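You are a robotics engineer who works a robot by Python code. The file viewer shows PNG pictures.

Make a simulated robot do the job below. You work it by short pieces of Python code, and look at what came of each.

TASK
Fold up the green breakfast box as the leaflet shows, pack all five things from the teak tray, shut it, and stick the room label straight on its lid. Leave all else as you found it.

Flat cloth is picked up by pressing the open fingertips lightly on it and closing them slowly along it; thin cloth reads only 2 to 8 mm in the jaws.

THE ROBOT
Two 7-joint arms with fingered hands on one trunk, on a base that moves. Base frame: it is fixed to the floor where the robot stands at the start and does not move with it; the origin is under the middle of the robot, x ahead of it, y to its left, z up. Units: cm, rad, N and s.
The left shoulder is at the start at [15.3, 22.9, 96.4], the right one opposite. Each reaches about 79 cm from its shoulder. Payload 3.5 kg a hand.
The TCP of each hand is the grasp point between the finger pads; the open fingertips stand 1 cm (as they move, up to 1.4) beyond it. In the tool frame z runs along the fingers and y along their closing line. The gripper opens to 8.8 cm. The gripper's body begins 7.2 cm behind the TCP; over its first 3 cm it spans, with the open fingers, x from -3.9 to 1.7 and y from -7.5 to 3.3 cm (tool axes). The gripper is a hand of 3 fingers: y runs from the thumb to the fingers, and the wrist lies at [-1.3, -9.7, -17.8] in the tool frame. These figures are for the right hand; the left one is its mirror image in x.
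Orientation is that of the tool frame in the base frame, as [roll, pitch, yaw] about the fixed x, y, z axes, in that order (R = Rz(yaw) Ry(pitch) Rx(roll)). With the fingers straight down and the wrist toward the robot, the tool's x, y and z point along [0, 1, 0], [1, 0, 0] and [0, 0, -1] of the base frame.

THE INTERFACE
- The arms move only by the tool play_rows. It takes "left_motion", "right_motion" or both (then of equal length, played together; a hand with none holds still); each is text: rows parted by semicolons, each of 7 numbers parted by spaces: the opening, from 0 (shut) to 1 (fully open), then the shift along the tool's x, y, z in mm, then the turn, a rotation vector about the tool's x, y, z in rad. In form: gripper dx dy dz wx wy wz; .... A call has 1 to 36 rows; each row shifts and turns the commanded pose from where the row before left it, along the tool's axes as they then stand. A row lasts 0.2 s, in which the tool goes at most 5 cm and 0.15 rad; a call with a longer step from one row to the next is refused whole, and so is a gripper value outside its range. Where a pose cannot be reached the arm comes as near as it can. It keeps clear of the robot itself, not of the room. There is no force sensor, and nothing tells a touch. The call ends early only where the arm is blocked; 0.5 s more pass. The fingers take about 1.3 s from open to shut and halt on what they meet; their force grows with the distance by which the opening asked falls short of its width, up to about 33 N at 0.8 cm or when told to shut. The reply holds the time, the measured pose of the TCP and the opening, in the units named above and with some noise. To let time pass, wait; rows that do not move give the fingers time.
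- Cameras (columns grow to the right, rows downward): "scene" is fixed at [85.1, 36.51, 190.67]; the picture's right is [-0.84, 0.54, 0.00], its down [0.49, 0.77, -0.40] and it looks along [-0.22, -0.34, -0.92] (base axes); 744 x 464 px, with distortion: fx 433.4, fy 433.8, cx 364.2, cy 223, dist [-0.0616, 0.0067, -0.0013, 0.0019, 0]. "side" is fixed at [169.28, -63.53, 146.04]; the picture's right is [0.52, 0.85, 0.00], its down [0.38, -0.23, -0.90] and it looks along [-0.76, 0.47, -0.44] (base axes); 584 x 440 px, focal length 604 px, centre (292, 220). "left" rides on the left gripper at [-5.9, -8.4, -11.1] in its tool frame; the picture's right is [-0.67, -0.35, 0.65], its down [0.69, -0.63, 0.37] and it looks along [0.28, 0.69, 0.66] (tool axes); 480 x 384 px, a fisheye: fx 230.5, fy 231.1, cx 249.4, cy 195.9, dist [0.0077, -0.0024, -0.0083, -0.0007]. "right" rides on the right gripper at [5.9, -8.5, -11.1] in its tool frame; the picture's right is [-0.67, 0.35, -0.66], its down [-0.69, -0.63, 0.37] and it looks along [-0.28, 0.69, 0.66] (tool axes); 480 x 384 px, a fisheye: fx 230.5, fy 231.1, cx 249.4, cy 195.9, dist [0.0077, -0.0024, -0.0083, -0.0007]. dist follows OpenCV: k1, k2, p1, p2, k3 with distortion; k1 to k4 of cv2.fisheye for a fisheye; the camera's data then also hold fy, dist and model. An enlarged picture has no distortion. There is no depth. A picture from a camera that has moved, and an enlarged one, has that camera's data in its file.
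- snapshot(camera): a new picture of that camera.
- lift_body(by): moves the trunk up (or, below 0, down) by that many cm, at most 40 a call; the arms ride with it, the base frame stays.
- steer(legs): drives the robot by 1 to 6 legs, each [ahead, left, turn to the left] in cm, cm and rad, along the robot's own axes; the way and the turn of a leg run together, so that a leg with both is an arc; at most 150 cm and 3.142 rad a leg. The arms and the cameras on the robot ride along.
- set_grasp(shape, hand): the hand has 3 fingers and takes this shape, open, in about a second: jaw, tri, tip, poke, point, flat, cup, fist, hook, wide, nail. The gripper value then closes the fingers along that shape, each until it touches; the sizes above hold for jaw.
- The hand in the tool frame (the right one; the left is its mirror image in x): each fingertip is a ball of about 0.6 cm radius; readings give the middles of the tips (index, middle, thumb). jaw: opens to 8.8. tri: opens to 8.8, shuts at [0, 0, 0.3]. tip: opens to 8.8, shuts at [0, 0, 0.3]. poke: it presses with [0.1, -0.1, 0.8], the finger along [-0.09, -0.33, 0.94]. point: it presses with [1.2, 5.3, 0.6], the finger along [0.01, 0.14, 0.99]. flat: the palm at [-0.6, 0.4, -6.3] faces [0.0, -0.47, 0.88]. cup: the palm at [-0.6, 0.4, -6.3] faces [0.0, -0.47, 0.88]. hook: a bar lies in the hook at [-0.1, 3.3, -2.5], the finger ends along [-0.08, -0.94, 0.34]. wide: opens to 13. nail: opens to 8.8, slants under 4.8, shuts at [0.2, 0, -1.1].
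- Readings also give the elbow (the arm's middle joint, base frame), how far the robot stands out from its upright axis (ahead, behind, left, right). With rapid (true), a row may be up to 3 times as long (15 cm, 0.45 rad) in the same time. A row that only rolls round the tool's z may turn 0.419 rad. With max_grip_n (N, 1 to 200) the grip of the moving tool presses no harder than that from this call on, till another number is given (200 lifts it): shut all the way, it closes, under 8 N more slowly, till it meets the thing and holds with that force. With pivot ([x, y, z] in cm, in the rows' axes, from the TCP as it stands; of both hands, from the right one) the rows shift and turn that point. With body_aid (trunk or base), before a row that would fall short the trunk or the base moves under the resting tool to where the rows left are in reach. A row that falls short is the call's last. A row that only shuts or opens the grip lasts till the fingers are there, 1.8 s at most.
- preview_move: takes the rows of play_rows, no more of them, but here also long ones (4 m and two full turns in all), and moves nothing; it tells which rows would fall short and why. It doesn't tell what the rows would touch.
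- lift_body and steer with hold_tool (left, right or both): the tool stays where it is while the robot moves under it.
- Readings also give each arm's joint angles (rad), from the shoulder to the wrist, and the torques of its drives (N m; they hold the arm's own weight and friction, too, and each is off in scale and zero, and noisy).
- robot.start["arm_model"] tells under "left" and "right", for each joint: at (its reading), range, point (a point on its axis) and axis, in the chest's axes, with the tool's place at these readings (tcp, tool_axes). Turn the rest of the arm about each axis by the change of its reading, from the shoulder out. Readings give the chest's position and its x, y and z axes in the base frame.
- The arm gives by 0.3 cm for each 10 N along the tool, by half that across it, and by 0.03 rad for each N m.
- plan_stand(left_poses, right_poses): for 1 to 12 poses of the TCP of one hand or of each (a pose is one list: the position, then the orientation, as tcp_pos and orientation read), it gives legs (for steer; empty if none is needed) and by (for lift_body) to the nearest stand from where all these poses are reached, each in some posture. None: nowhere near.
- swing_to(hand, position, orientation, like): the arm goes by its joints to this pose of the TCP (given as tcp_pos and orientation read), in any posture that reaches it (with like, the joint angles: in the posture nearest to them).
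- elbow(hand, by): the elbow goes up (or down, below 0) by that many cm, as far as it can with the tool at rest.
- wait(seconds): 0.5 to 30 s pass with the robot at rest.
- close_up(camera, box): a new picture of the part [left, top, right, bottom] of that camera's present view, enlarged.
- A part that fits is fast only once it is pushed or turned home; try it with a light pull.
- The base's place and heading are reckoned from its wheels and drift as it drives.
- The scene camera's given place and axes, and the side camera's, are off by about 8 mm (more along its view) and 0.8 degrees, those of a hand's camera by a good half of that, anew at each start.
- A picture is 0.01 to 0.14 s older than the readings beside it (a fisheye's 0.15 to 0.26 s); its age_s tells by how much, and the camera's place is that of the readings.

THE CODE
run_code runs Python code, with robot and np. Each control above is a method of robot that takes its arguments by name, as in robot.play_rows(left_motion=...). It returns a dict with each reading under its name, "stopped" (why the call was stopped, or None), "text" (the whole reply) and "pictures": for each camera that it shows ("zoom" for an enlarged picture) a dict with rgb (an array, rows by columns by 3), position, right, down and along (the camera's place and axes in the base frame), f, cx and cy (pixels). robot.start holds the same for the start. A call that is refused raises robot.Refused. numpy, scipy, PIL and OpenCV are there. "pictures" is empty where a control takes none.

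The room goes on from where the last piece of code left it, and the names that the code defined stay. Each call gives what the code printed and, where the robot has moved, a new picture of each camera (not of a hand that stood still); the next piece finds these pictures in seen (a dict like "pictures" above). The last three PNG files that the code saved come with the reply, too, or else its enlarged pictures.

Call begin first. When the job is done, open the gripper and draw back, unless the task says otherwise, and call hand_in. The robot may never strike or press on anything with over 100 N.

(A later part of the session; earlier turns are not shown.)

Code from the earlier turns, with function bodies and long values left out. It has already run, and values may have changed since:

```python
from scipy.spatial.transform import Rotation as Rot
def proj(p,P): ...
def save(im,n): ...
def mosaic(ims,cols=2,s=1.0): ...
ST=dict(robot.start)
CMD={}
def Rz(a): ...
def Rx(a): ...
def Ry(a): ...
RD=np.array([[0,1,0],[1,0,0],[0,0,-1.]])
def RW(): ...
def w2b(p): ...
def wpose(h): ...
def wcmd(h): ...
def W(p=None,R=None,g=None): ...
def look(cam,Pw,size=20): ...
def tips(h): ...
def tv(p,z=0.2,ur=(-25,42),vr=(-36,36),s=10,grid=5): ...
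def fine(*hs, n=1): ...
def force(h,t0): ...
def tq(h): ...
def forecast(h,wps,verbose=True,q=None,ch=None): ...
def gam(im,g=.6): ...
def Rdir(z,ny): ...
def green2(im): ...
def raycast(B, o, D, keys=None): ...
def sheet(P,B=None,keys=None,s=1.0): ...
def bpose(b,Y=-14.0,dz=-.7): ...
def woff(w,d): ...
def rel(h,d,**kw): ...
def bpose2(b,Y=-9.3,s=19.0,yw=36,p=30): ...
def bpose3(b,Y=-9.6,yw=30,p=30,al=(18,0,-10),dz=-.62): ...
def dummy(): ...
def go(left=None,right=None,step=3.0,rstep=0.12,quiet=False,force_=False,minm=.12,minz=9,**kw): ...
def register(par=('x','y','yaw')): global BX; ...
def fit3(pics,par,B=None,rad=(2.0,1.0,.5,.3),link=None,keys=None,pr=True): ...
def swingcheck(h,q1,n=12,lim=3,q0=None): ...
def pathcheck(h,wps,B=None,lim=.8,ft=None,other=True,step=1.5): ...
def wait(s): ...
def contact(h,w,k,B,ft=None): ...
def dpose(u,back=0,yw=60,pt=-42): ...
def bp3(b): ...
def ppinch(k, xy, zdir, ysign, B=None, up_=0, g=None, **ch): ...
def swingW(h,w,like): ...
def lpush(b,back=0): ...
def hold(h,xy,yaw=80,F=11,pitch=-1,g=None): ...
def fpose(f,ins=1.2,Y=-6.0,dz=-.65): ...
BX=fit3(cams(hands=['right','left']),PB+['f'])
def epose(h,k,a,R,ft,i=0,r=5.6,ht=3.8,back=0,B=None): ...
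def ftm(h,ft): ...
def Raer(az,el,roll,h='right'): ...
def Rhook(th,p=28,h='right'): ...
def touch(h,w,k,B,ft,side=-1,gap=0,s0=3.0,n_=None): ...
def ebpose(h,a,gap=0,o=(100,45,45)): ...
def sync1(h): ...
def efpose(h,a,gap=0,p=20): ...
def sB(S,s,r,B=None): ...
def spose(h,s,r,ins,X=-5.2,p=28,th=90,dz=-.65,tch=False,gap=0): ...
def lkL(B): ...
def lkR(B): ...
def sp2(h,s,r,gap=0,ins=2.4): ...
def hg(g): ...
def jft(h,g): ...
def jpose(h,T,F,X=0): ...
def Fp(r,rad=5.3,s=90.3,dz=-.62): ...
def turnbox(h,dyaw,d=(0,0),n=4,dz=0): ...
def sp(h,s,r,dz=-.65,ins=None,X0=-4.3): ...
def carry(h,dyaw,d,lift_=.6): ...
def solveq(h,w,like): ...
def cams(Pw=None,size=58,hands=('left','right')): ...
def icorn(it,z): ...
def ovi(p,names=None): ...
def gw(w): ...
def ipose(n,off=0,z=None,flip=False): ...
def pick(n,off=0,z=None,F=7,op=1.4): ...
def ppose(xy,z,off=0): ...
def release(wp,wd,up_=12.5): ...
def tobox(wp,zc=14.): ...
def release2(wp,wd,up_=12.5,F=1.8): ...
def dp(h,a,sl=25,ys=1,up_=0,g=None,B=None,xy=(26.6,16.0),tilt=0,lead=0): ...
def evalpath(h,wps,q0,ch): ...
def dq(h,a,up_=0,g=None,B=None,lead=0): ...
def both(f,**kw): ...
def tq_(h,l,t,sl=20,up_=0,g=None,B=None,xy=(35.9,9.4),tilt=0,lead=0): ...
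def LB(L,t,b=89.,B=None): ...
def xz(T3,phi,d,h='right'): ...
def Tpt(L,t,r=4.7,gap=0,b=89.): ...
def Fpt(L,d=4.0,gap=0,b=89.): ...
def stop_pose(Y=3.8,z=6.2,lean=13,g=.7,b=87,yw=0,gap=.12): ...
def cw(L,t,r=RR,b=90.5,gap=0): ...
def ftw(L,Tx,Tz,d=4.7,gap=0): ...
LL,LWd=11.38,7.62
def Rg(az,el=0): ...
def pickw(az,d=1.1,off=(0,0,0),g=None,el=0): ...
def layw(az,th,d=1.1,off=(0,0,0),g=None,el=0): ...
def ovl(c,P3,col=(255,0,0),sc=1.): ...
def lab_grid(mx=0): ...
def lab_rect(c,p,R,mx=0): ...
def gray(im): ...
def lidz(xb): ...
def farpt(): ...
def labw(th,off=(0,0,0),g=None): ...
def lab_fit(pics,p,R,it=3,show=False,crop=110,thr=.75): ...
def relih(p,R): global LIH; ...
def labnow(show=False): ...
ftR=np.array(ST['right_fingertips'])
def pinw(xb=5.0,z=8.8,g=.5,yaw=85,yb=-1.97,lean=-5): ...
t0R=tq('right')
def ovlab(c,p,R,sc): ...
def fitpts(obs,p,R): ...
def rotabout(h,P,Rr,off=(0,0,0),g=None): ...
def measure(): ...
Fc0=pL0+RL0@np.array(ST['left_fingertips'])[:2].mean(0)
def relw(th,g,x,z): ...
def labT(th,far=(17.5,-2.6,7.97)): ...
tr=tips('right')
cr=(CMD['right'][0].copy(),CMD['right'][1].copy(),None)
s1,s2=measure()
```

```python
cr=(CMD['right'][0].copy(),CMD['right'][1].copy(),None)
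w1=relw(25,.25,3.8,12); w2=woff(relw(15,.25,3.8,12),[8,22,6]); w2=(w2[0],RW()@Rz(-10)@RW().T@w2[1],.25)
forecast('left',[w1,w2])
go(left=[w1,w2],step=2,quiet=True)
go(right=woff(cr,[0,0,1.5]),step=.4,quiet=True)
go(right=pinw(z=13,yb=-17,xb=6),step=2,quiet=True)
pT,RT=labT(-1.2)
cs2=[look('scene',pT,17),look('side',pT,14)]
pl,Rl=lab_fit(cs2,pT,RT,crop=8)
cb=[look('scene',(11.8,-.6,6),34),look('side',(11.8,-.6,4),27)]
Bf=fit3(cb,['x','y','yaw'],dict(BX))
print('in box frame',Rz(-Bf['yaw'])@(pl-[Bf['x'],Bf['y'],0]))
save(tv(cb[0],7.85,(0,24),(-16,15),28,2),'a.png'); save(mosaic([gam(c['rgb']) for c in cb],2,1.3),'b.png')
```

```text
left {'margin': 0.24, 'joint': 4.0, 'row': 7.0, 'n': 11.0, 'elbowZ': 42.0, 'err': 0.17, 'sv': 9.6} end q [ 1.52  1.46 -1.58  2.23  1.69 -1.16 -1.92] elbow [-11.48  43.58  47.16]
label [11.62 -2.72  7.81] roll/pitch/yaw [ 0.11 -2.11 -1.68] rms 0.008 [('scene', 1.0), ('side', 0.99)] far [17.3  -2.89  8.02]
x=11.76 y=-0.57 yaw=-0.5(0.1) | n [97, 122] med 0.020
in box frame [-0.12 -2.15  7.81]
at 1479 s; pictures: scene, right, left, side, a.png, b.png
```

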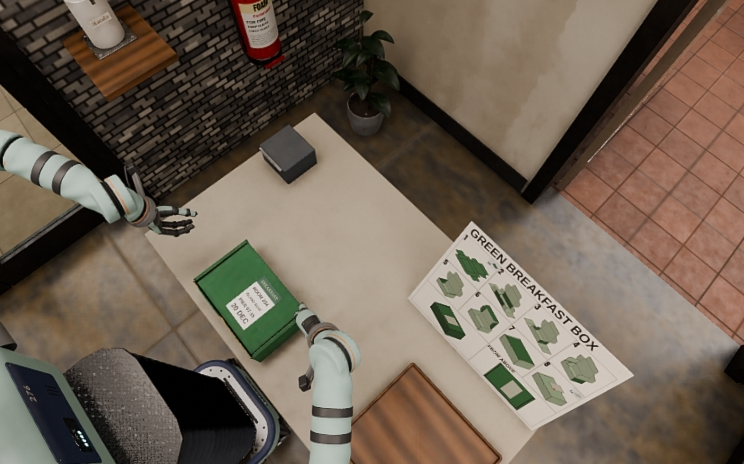

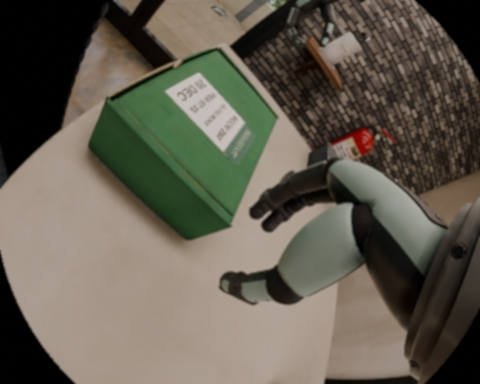

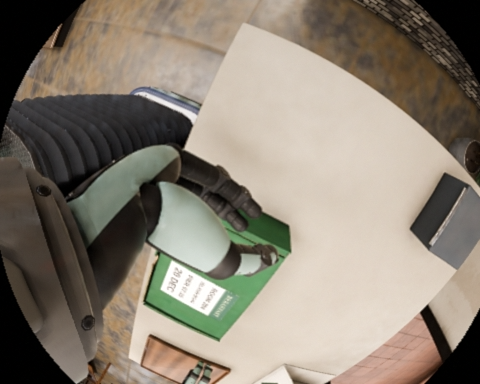

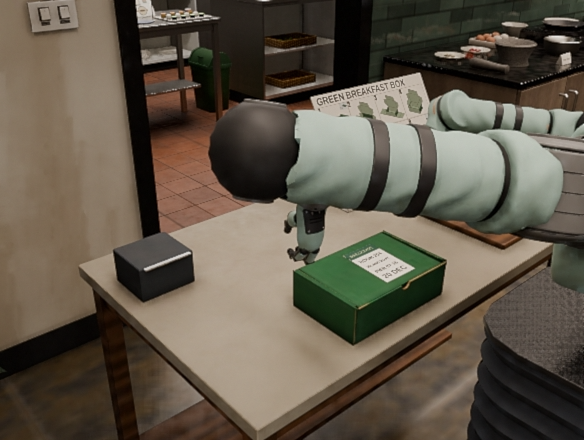

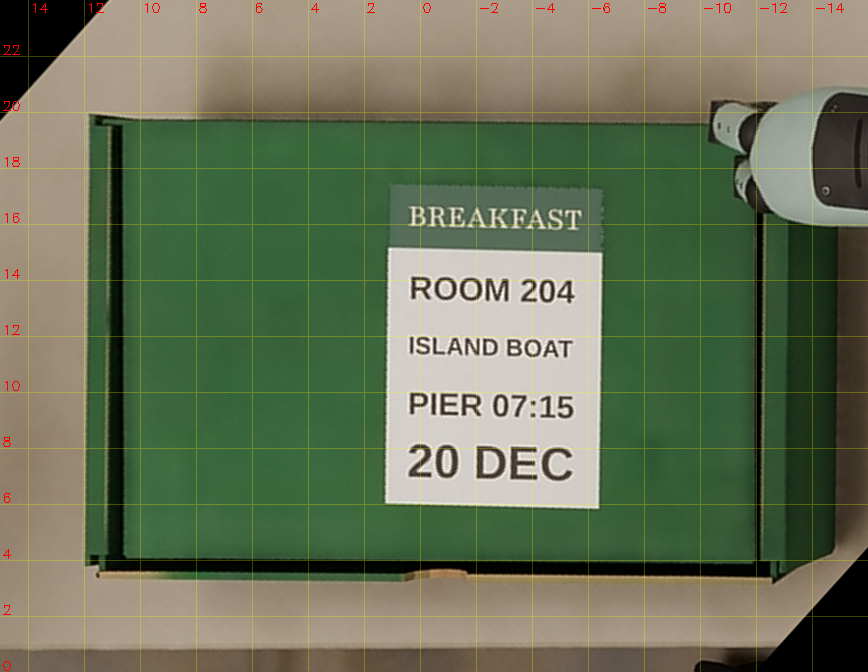

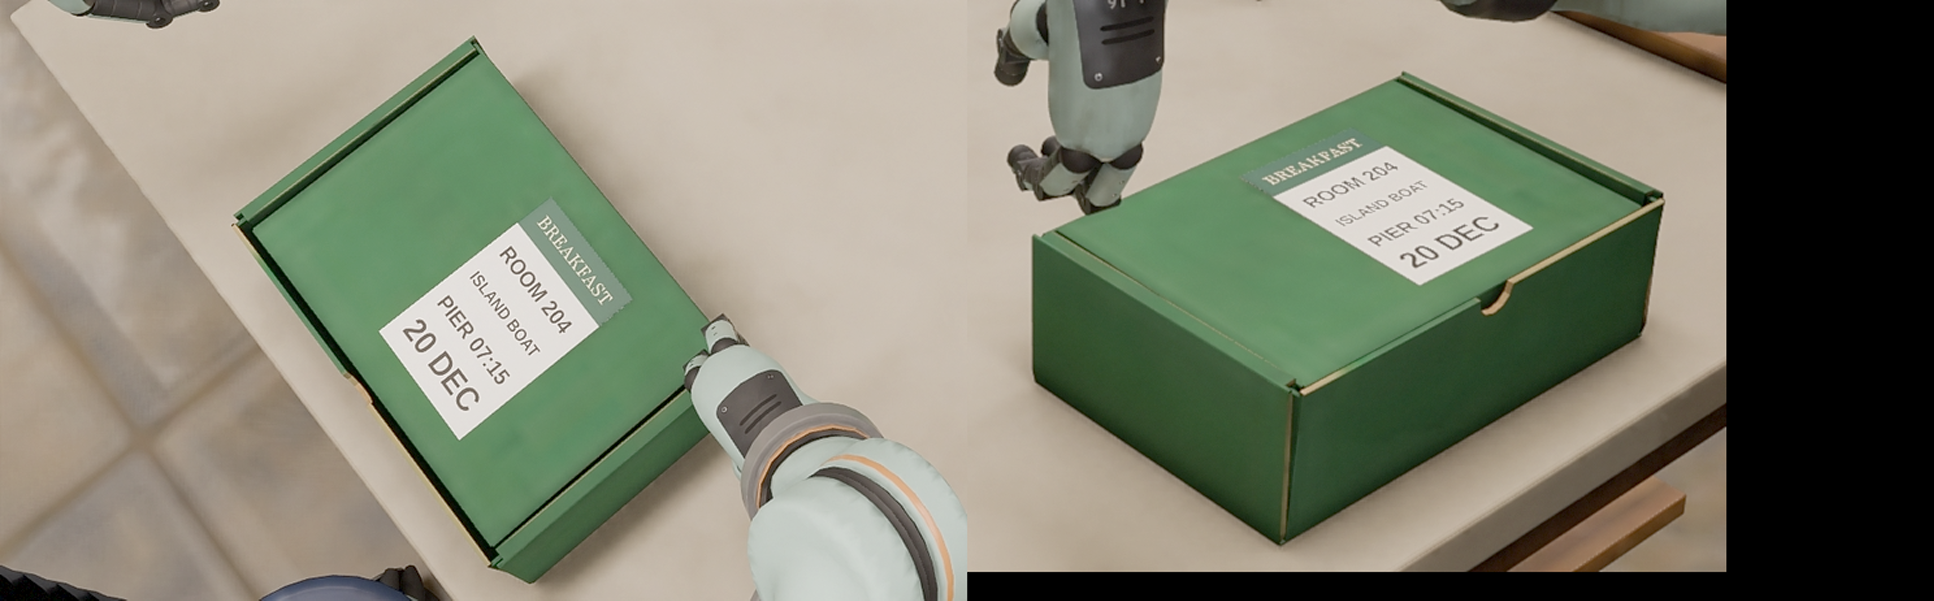

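```python
BX.update(x=11.77,y=-0.57,yaw=-0.52)
PL0,RL0_=pl.copy(),Rl.copy()
def surf(xb): return PL0[2]+(BX['x']+xb-PL0[0])*np.tan(np.radians(2.1))
def padw(xb,dz,yb=-2.15,yaw=85,g=.5,lean=0):
    R_=Rz(BX['yaw'])@Ry(lean-2)@Rx(.8)@Rz(yaw)@RD; P=np.array([BX['x'],BX['y'],surf(xb)+.62+dz])+Rz(BX['yaw'])@[xb,yb,0]
    return W(P-R_@((ftR[0]+ftR[2])/2),R_,g)
go(right=[padw(3.3,3,yb=-6),padw(3.3,1)],step=2,quiet=True); fine('right')
go(right=padw(3.3,.35),step=.3,quiet=True); t0R=tq('right'); print('surf+.62',surf(3.3)+.62,np.round(tips('right'),2).tolist())
for dz in (.1,-.1,-.3):
    go(right=padw(3.3,dz),step=.3,quiet=True); print(dz,np.round(tips('right'),2).tolist(),np.round(force('right',t0R),1))
tr=tips('right')
go(right=rotabout('right',PL0,Rz(1.3),off=(.15,.2,0)),step=.1,rstep=.008,quiet=True); wait(.5); print(np.round(tips('right'),2).tolist(),np.round(force('right',t0R),1))
cr=(CMD['right'][0].copy(),CMD['right'][1].copy(),None)
go(right=woff(cr,[0,0,1.5]),step=.4,quiet=True)
go(right=pinw(z=13,yb=-17,xb=6),step=2,quiet=True)
def check():
    global pl,Rl,cb,Bf
    pl,Rl=lab_fit([look('scene',PL0,17),look('side',PL0,14)],pl,Rl,crop=8)
    cb=[look('scene',(11.8,-.6,6),34),look('side',(11.8,-.6,4),27)]
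    Bf=fit3(cb,['x','y','yaw'],dict(BX,l=91.8))
    print('in box frame',np.round(Rz(-Bf['yaw'])@(pl-[Bf['x'],Bf['y'],0]),2),'yaw',round(Rot.from_matrix(Rl).as_euler('xyz',degrees=True)[2]-Bf['yaw'],2))
check()
```

```text
surf+.62 8.56137290118762 [[15.08, 0.23, 8.76], [16.57, 0.09, 8.8], [15.01, -5.46, 8.81]]
0.1 [[14.92, 0.23, 8.73], [16.41, 0.09, 8.77], [14.84, -5.46, 8.78]] [0.9 0.9 2.7]
-0.1 [[14.92, 0.26, 8.71], [16.41, 0.12, 8.74], [14.85, -5.43, 8.77]] [-0.4  0.1  6.6]
-0.3 [[14.91, 0.28, 8.66], [16.4, 0.13, 8.7], [14.83, -5.42, 8.75]] [1.6 2.1 9.9]
[[15.01, 0.43, 8.54], [16.42, 0.3, 8.62], [14.97, -5.34, 8.43]] [-1.5 -1.1 10.2]
label [11.62 -2.73  7.82] roll/pitch/yaw [ 0.13 -2.1  -1.68] rms 0.008 [('scene', 1.0), ('side', 0.99)] far [17.3  -2.89  8.03]
x=11.76 y=-0.57 yaw=-0.5(0.1) | n [97, 121] med 0.020
in box frame [-0.12 -2.16  7.82] yaw -1.14
at 1489 s; pictures: scene, side, 1640_zoom.png, 1641_zoom.png, 1642_zoom.png
```

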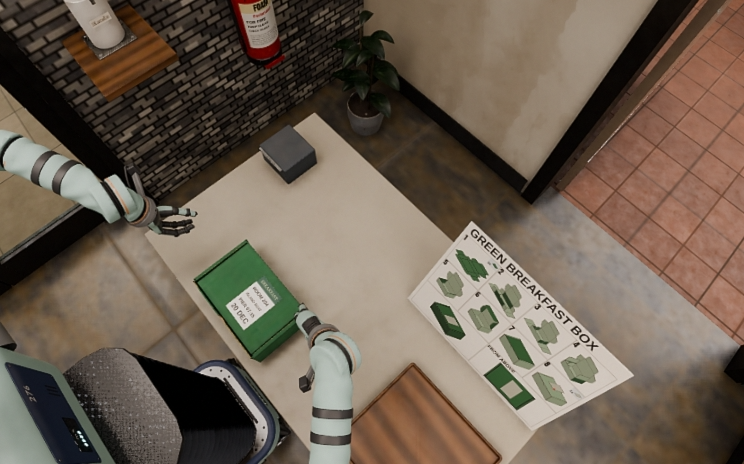

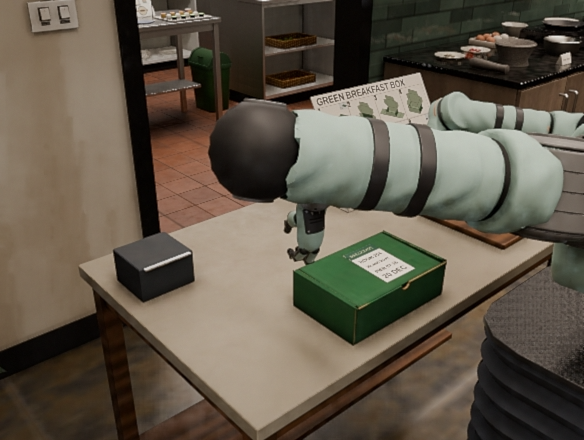

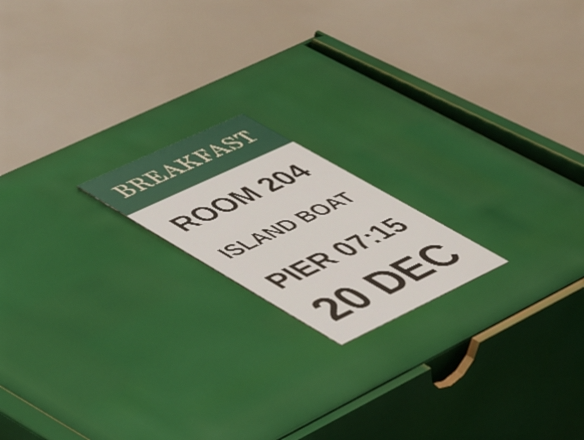

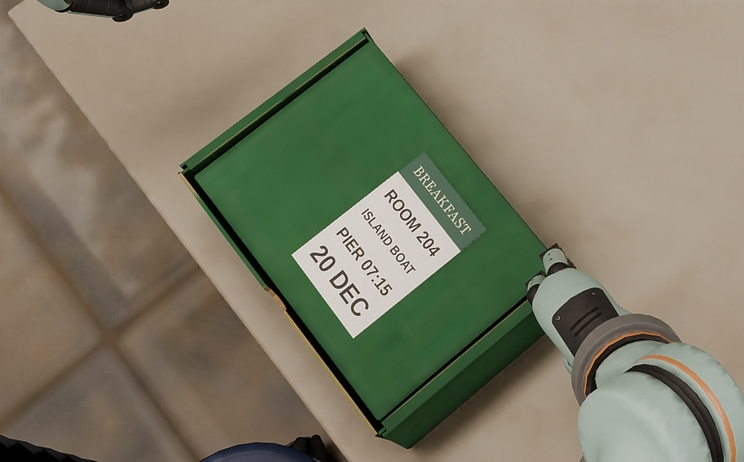

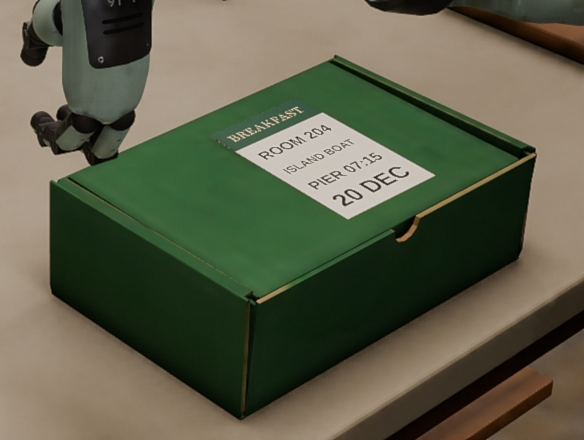

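```python
NC=PL0+RL0_@[-LL/2,LWd/2,0]
def corner():
    c=look('side',NC,6); g=c['rgb'].astype(int); m=(g[...,0]>.75*g[...,1])&(g[...,0]>110)&(g[...,2]>.85*g[...,1])
    u0,v0=proj(c,w2b(NC))[0]; m[:,:int(u0-40)]=0; m[:,int(u0+40):]=0; m[int(v0+70):]=0
    vs,us=np.nonzero(m); v=vs.max(); px=abs(proj(c,w2b(NC-[0,0,1]))[0][1]-v0)
    return round(-(v-v0)/px,3)
c_0=corner(); print('corner',c_0)
go(right=[padw(0,3,yb=-6),padw(0,1)],step=2,quiet=True); fine('right')
go(right=padw(0,.35),step=.3,quiet=True); t0R=tq('right'); print('surf+.62',surf(0)+.62,np.round(tips('right')[:,2],2))
for dz in (0,-.2,-.35,-.5,-.65):
    go(right=padw(0,dz),step=.3,quiet=True); wait(.5); d=corner()-c_0; f=force('right',t0R); print(dz,np.round(tips('right')[:,2],2),np.round(f,1),'corner',round(d,2))
    if d<-.15 or f[2]>16: break
save(look('side',PL0,18)['rgb'],'a.png')
```

```text
corner -0.028
surf+.62 8.440367394404811 [8.67 8.77 8.53]
0 [8.61 8.71 8.48] [-0.6  0.3  3.9] corner 0.0
-0.2 [8.49 8.59 8.56] [-0.5  1.1  7.9] corner 0.0
-0.35 [8.43 8.48 8.5 ] [-1.4  0.1 10.7] corner 0.0
-0.5 [8.46 8.46 8.42] [ 1.3  1.5 12.9] corner 0.0
-0.65 [8.45 8.55 8.42] [ 2.3  1.6 17.1] corner 0.0
at 1499 s; pictures: scene, right, side, a.png
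```

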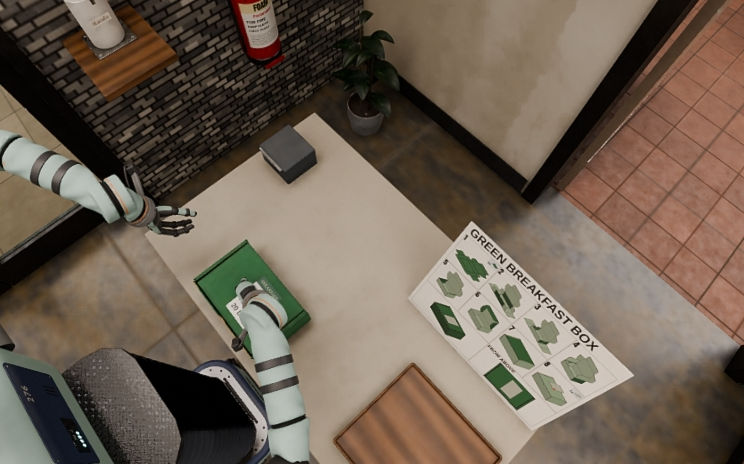

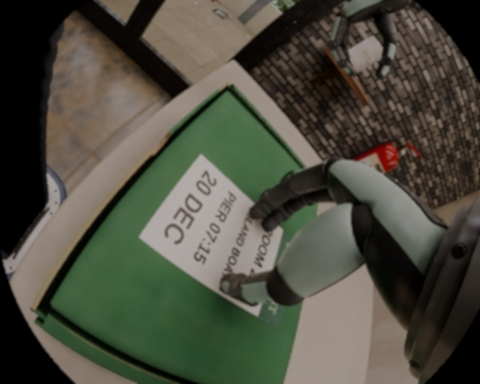

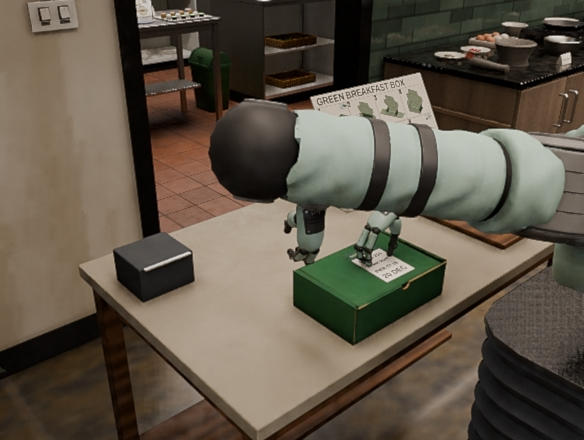

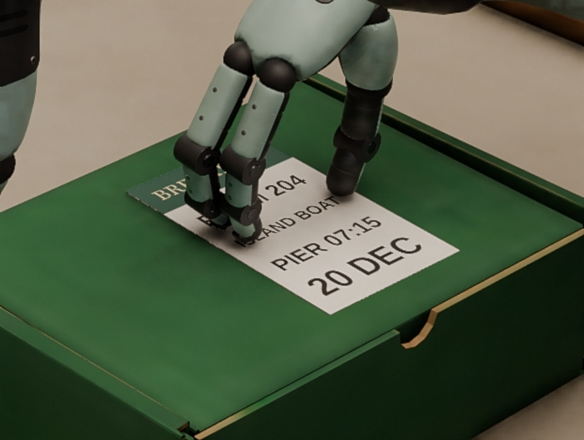

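```python
def dab(xb,g=.5,dzs=(-.2,-.5),hold_=1.5):
    global ftR
    go(right=padw(xb,1.2,g=g),step=1,quiet=True); fine('right'); ftR=np.array(ST['right_fingertips'])
    go(right=padw(xb,.35,g=g),step=.4,quiet=True); t0=tq('right')
    for dz in dzs:
        go(right=padw(xb,dz,g=g),step=.3,quiet=True); f=force('right',t0)
        if f[2]>14: break
    wait(hold_); print(xb,g,np.round(tips('right'),2).tolist(),np.round(force('right',t0),1),'corner',round(corner()-c_0,2))
    go(right=padw(xb,1.2,g=g),step=.6,quiet=True)
go(right=padw(0,1.2),step=.6,quiet=True)
dab(-4.5); dab(-2.3); dab(3.7,dzs=(-.2,-.55))
dab(-3.5,g=.12); dab(-.5,g=.12); dab(2.8,g=.12)
go(right=pinw(z=13,yb=-17,xb=6),step=2,quiet=True)
check()
```

```text
-4.5 0.5 [[7.33, 0.33, 8.19], [8.71, 0.21, 8.3], [7.25, -5.28, 8.23]] [-2.   1.3 11.8] corner -0.01
-2.3 0.5 [[9.38, 0.03, 8.4], [10.81, -0.06, 8.49], [9.41, -5.68, 8.48]] [-0.1  0.4  9.4] corner -0.01
3.7 0.5 [[15.52, -0.0, 8.62], [16.95, -0.12, 8.72], [15.45, -5.76, 8.56]] [-0.8 -0.6 12.5] corner 0.03
-3.5 0.12 [[8.09, -1.55, 8.41], [9.49, -1.72, 8.46], [8.37, -3.92, 8.5]] [0.6 1.3 9.9] corner -0.01
-0.5 0.12 [[11.01, -1.53, 8.44], [12.52, -1.66, 8.43], [11.42, -3.83, 8.41]] [ 0.5  0.3 16.1] corner -0.01
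2.8 0.12 [[14.41, -1.61, 8.55], [15.8, -1.78, 8.57], [14.68, -3.92, 8.54]] [ 2.1  2.1 10. ] corner 0.02
label [11.62 -2.72  7.82] roll/pitch/yaw [ 0.14 -2.1  -1.68] rms 0.008 [('scene', 1.0), ('side', 0.99)] far [17.3  -2.89  8.03]
x=11.76 y=-0.56 yaw=-0.5(0.1) | n [95, 122] med 0.019
in box frame [-0.12 -2.16  7.82] yaw -1.15
at 1542 s; pictures: scene, right, side, 1716_zoom.png, 1717_zoom.png, 1718_zoom.png
```

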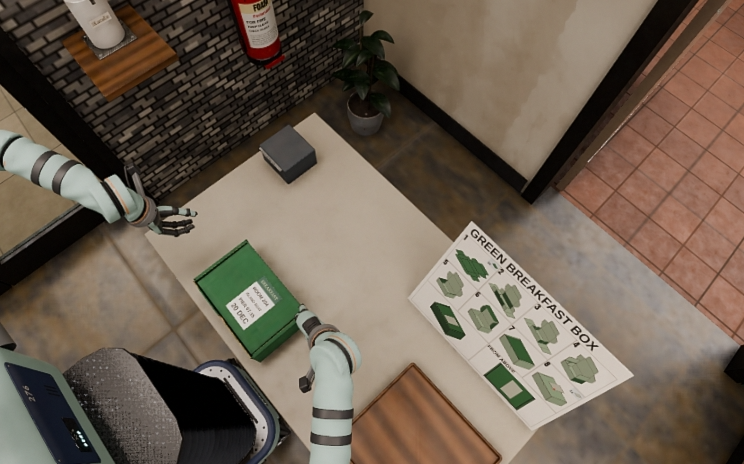

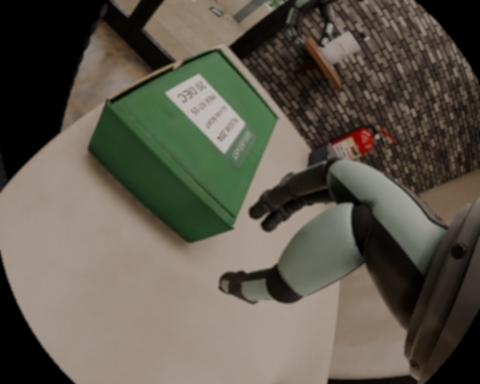

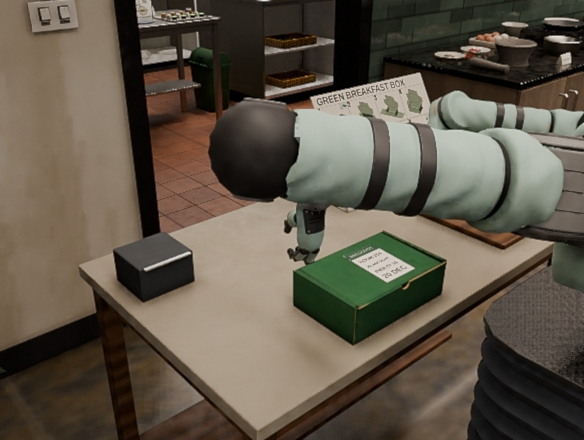

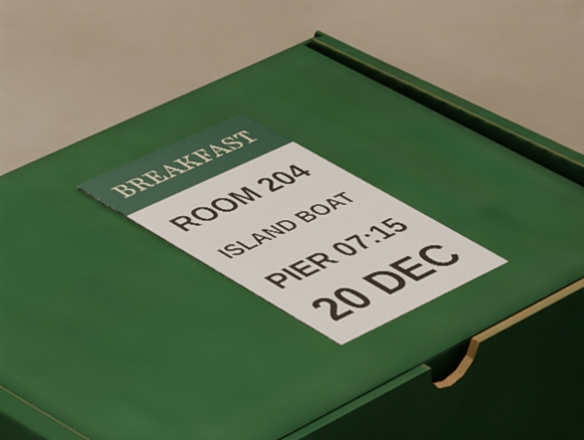

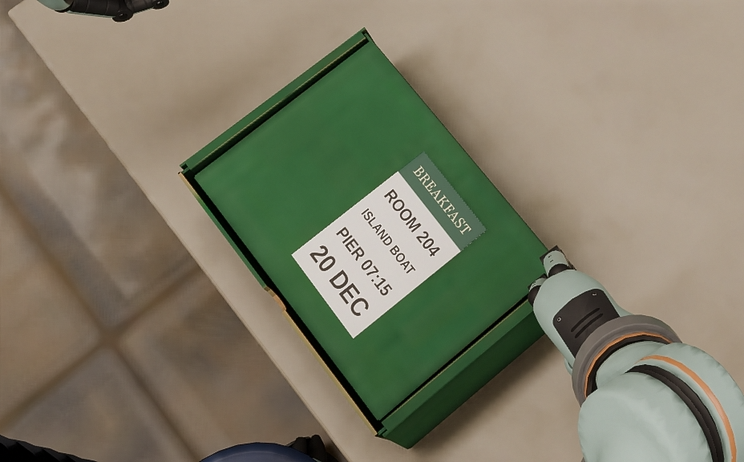

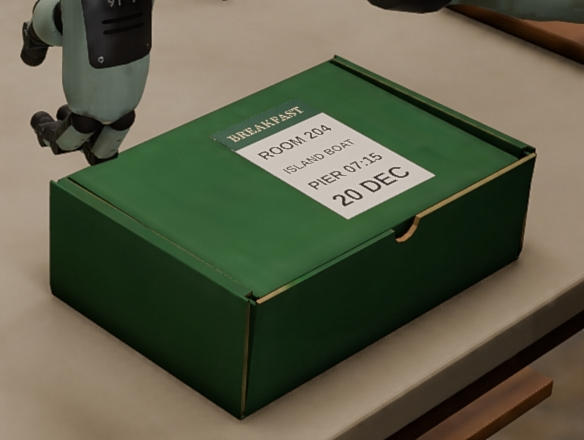

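```python
go(right=[padw(-1,3,yb=-6,g=.4),padw(-1,1,g=.4)],step=2,quiet=True); fine('right'); ftR=np.array(ST['right_fingertips'])
go(right=padw(-1,.35,g=.4),step=.4,quiet=True); t0R=tq('right')
go(right=padw(-1,-.35,g=.4),step=.3,quiet=True); print(np.round(tips('right'),2).tolist(),np.round(force('right',t0R),1))
go(right=padw(0.1,-.35,g=.4),step=.2,quiet=True); print(np.round(tips('right'),2).tolist(),np.round(force('right',t0R),1))
go(right=padw(0.1,1.5,g=.4),step=.5,quiet=True)
go(right=pinw(z=13,yb=-17,xb=6),step=2,quiet=True)
check()
```

```text
[[10.66, -0.18, 8.44], [12.04, -0.48, 8.44], [10.75, -5.08, 8.43]] [0.4 0.3 5.3]
[[11.6, -0.14, 8.64], [12.98, -0.44, 8.64], [11.52, -4.94, 8.72]] [-3.4  0.3  6.6]
label [11.62 -2.72  7.82] roll/pitch/yaw [ 0.14 -2.1  -1.68] rms 0.008 [('scene', 1.0), ('side', 0.99)] far [17.3  -2.89  8.03]
x=11.76 y=-0.57 yaw=-0.5(0.1) | n [95, 122] med 0.020
in box frame [-0.12 -2.15  7.82] yaw -1.13
at 1552 s; pictures: scene, side, 1728_zoom.png, 1729_zoom.png, 1730_zoom.png
```

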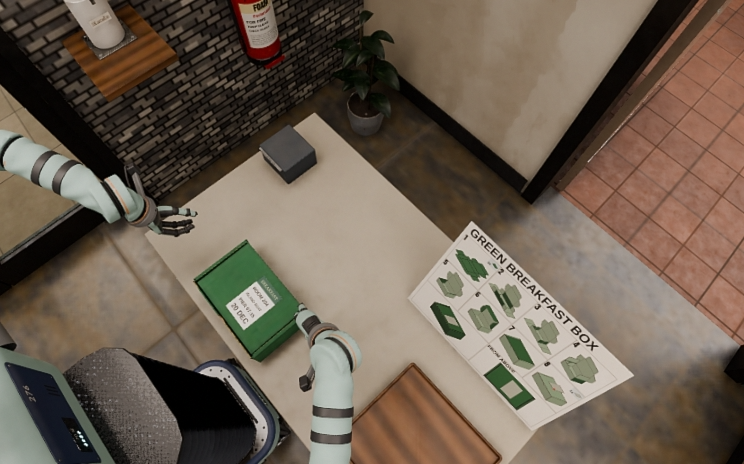

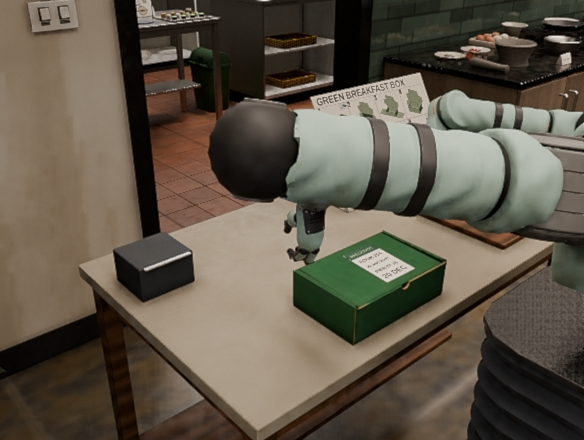

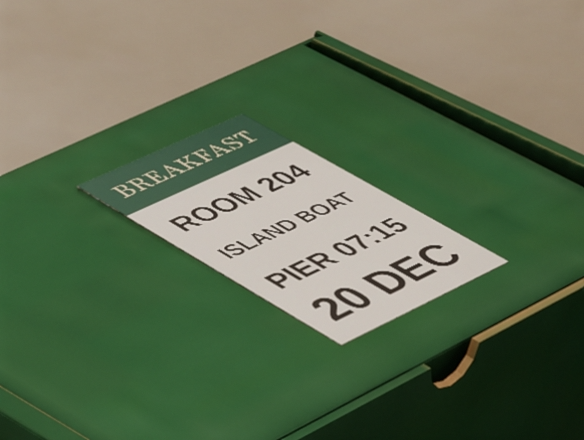

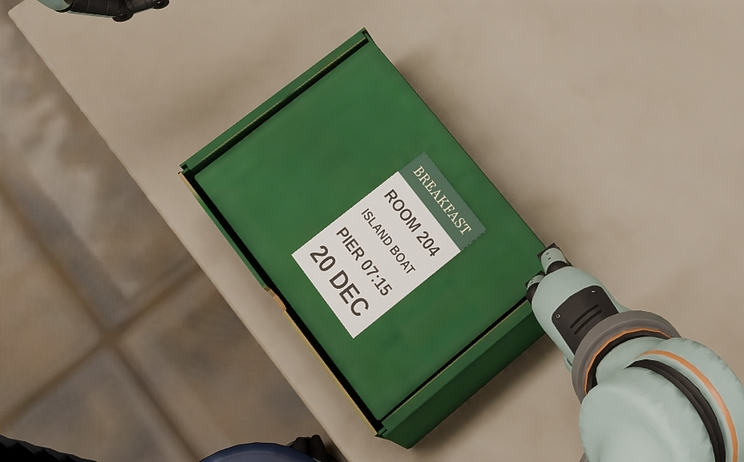

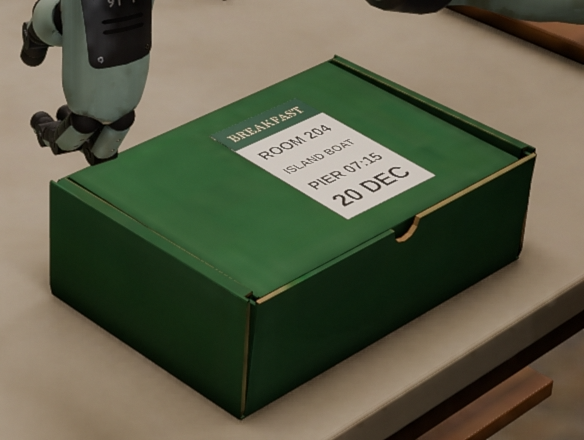

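```python
go(right=[padw(-1,3,yb=-6,g=.4),padw(-1,1,g=.4)],step=2,quiet=True); fine('right'); ftR=np.array(ST['right_fingertips'])
go(right=padw(-1,.35,g=.4),step=.4,quiet=True); t0R=tq('right')
go(right=padw(-1,-.65,g=.4),step=.3,quiet=True); print(np.round(tips('right'),2).tolist(),np.round(force('right',t0R),1))
for xb in (-.4,.3):
    go(right=padw(xb,-.7,g=.4),step=.2,quiet=True); print(np.round(tips('right'),2).tolist(),np.round(force('right',t0R),1))
p,R=wpose('right'); go(right=W(np.r_[p[:2],wcmd('right')[0][2]+.5],wcmd('right')[1]),step=.5,quiet=True); go(right=padw(0,1.5,g=.4),step=.5,quiet=True)
go(right=pinw(z=13,yb=-17,xb=6),step=2,quiet=True)
check()
```

```text
[[10.86, -0.21, 8.42], [12.21, -0.33, 8.47], [10.95, -5.18, 8.42]] [-0.1  0.7 16.6]
[[11.28, -0.61, 8.33], [12.66, -0.63, 8.38], [10.97, -5.07, 8.39]] [-4.8 -1.9 18.4]
[[12.05, -0.48, 8.44], [13.4, -0.63, 8.46], [11.69, -5.07, 8.43]] [-4.5 -1.5 17.2]
label [12.35 -2.73  7.8 ] roll/pitch/yaw [ 0.13 -2.08 -1.68] rms 0.008 [('scene', 1.0), ('side', 0.99)] far [18.04 -2.89  8.01]
x=12.07 y=-0.72 yaw=-2.9(0.2) | n [72, 110] med 0.143
in box frame [ 0.38 -1.99  7.8 ] yaw 1.21
at 1564 s; pictures: scene, side, 1742_zoom.png, 1743_zoom.png, 1744_zoom.png
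```

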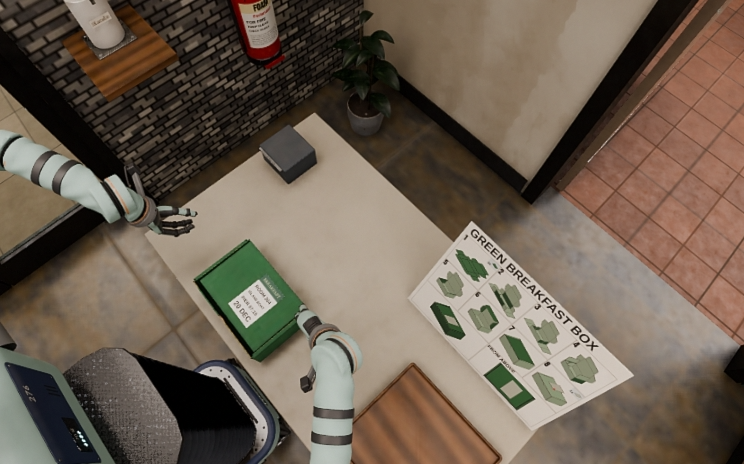

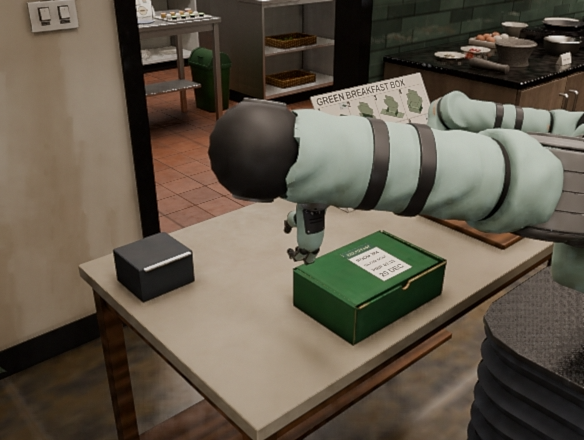

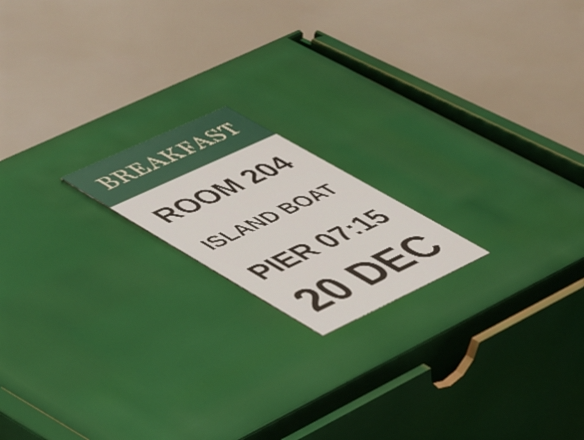

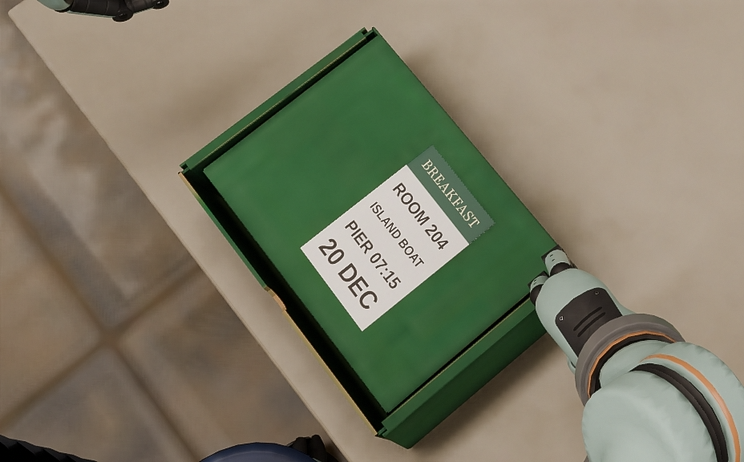

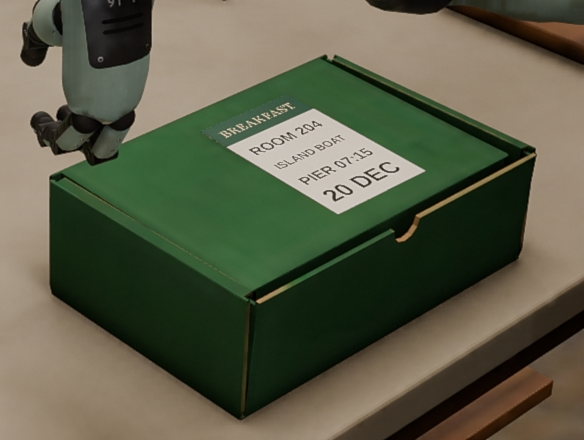

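```python
def cornerX():
    c=look('side',NC,8); g=c['rgb'].astype(int); m=(g[...,0]>.75*g[...,1])&(g[...,0]>110)&(g[...,2]>.85*g[...,1])
    u0,v0=proj(c,w2b(NC))[0]; m[:,:int(u0-70)]=0; m[:,int(u0+50):]=0; m[int(v0+40):]=0
    vs,us=np.nonzero(m); v=vs.max(); u=us[vs>=v-1].mean(); e=proj(c,w2b(NC+[1,0,0]))[0]-[u0,v0]
    return round(float((np.array([u-u0,v-v0])@e)/(e@e)),2)
print('now',cornerX())
go(right=[padw(.5,3,yb=-6,g=.4),padw(.5,1,g=.4)],step=2,quiet=True); fine('right'); ftR=np.array(ST['right_fingertips'])
go(right=padw(.5,.35,g=.4),step=.4,quiet=True); t0R=tq('right')
go(right=padw(.5,-.65,g=.4),step=.3,quiet=True); print(np.round(tips('right'),2).tolist(),np.round(force('right',t0R),1),cornerX())
for xb in np.arange(.1,-1.4,-.2):
    go(right=padw(xb,-.7,g=.4),step=.2,quiet=True); wait(.5); d=cornerX(); f=force('right',t0R); print(round(xb,2),np.round(tips('right')[:,0],2),np.round(f,1),d)
    if d<.06 or f[0]>12: break
save(mosaic([gam(look('side',(11.8,-.6,4),27)['rgb']),gam(look('scene',(11.8,-.6,6),34)['rgb'])],2,1.3),'a.png')
```

```text
now 0.75
[[12.22, -0.19, 8.48], [13.65, -0.33, 8.55], [12.38, -5.04, 8.52]] [ 0.1  0.9 14.4] 0.75
0.1 [12.   13.3  12.19] [ 4.2  1.7 15.6] 0.67
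-0.1 [11.68 13.09 11.72] [ 4.   1.3 16.1] 0.36
-0.3 [11.51 12.89 11.36] [ 2.8  1.9 17.3] 0.04
at 1574 s; pictures: scene, right, side, a.png
```

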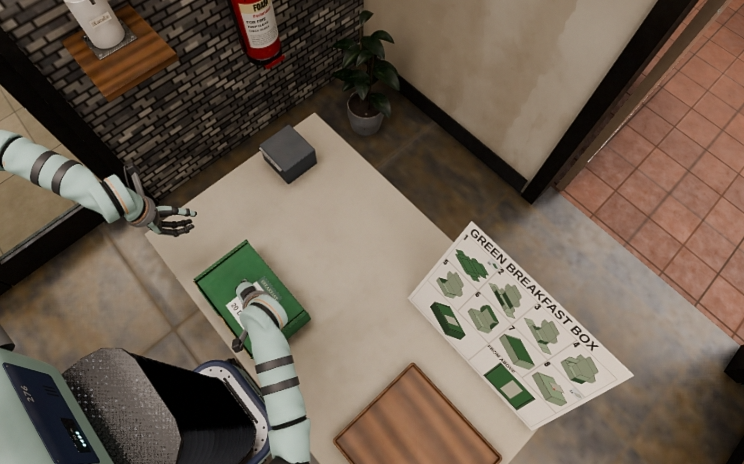

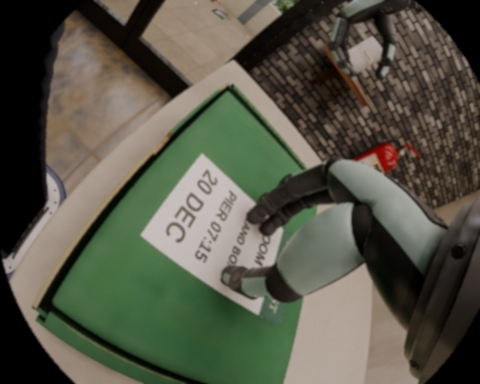

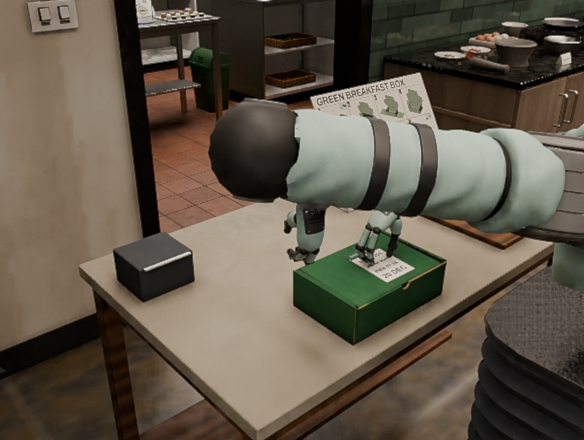

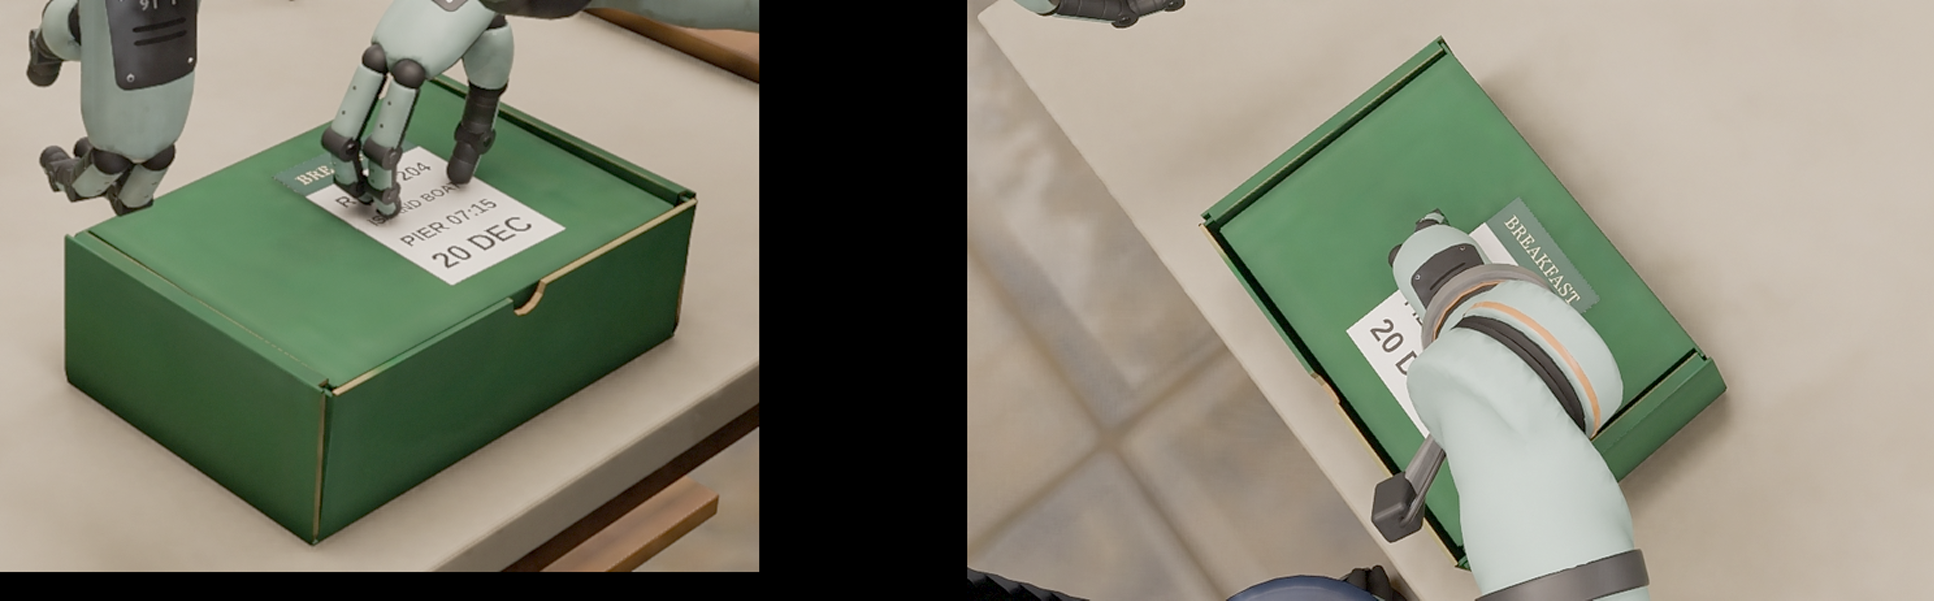

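```python
go(right=padw(-.38,-.7,g=.4),step=.2,quiet=True); wait(20); print(cornerX())
cr=(CMD['right'][0].copy(),CMD['right'][1].copy(),None)
go(right=woff(cr,[0,0,2.2]),step=.4,quiet=True); print(cornerX())
go(right=[pinw(z=15,yb=-12,xb=3),pinw(z=20,yb=-24,xb=5,g=1)],step=2,quiet=True)
wait(3)
check()
cb=[look('scene',(11.8,-.6,6),34),look('side',(11.8,-.6,4),27),look('right',(11.8,-.6,5),34),look('left',(11.8,-.6,5),34)]
Bf=fit3(cb[:2],['x','y','yaw','f','b','sL','sR'],dict(BX,l=91.8))
save(mosaic([gam(c['rgb']) for c in cb],2,1.3),'a.png'); save(tv(cb[0],7.85,(0,24),(-16,15),36,50),'b.png')
```

```text
0.03
0.03
label [11.62 -2.72  7.82] roll/pitch/yaw [ 0.13 -2.11 -1.69] rms 0.008 [('scene', 1.0), ('side', 1.0)] far [17.3  -2.88  8.03]
x=11.76 y=-0.60 yaw=-0.5(0.1) | n [107, 121] med 0.024
in box frame [-0.12 -2.12  7.82] yaw -1.14
x=11.77 y=-0.73 yaw=-0.5(0.1) f=87.9(0.6) b=90.3(0.2) sL=88.1(0.3) sR=90.7(1.1) | n [113, 119] med 0.021
at 1602 s; pictures: scene, right, side, a.png, b.png
```

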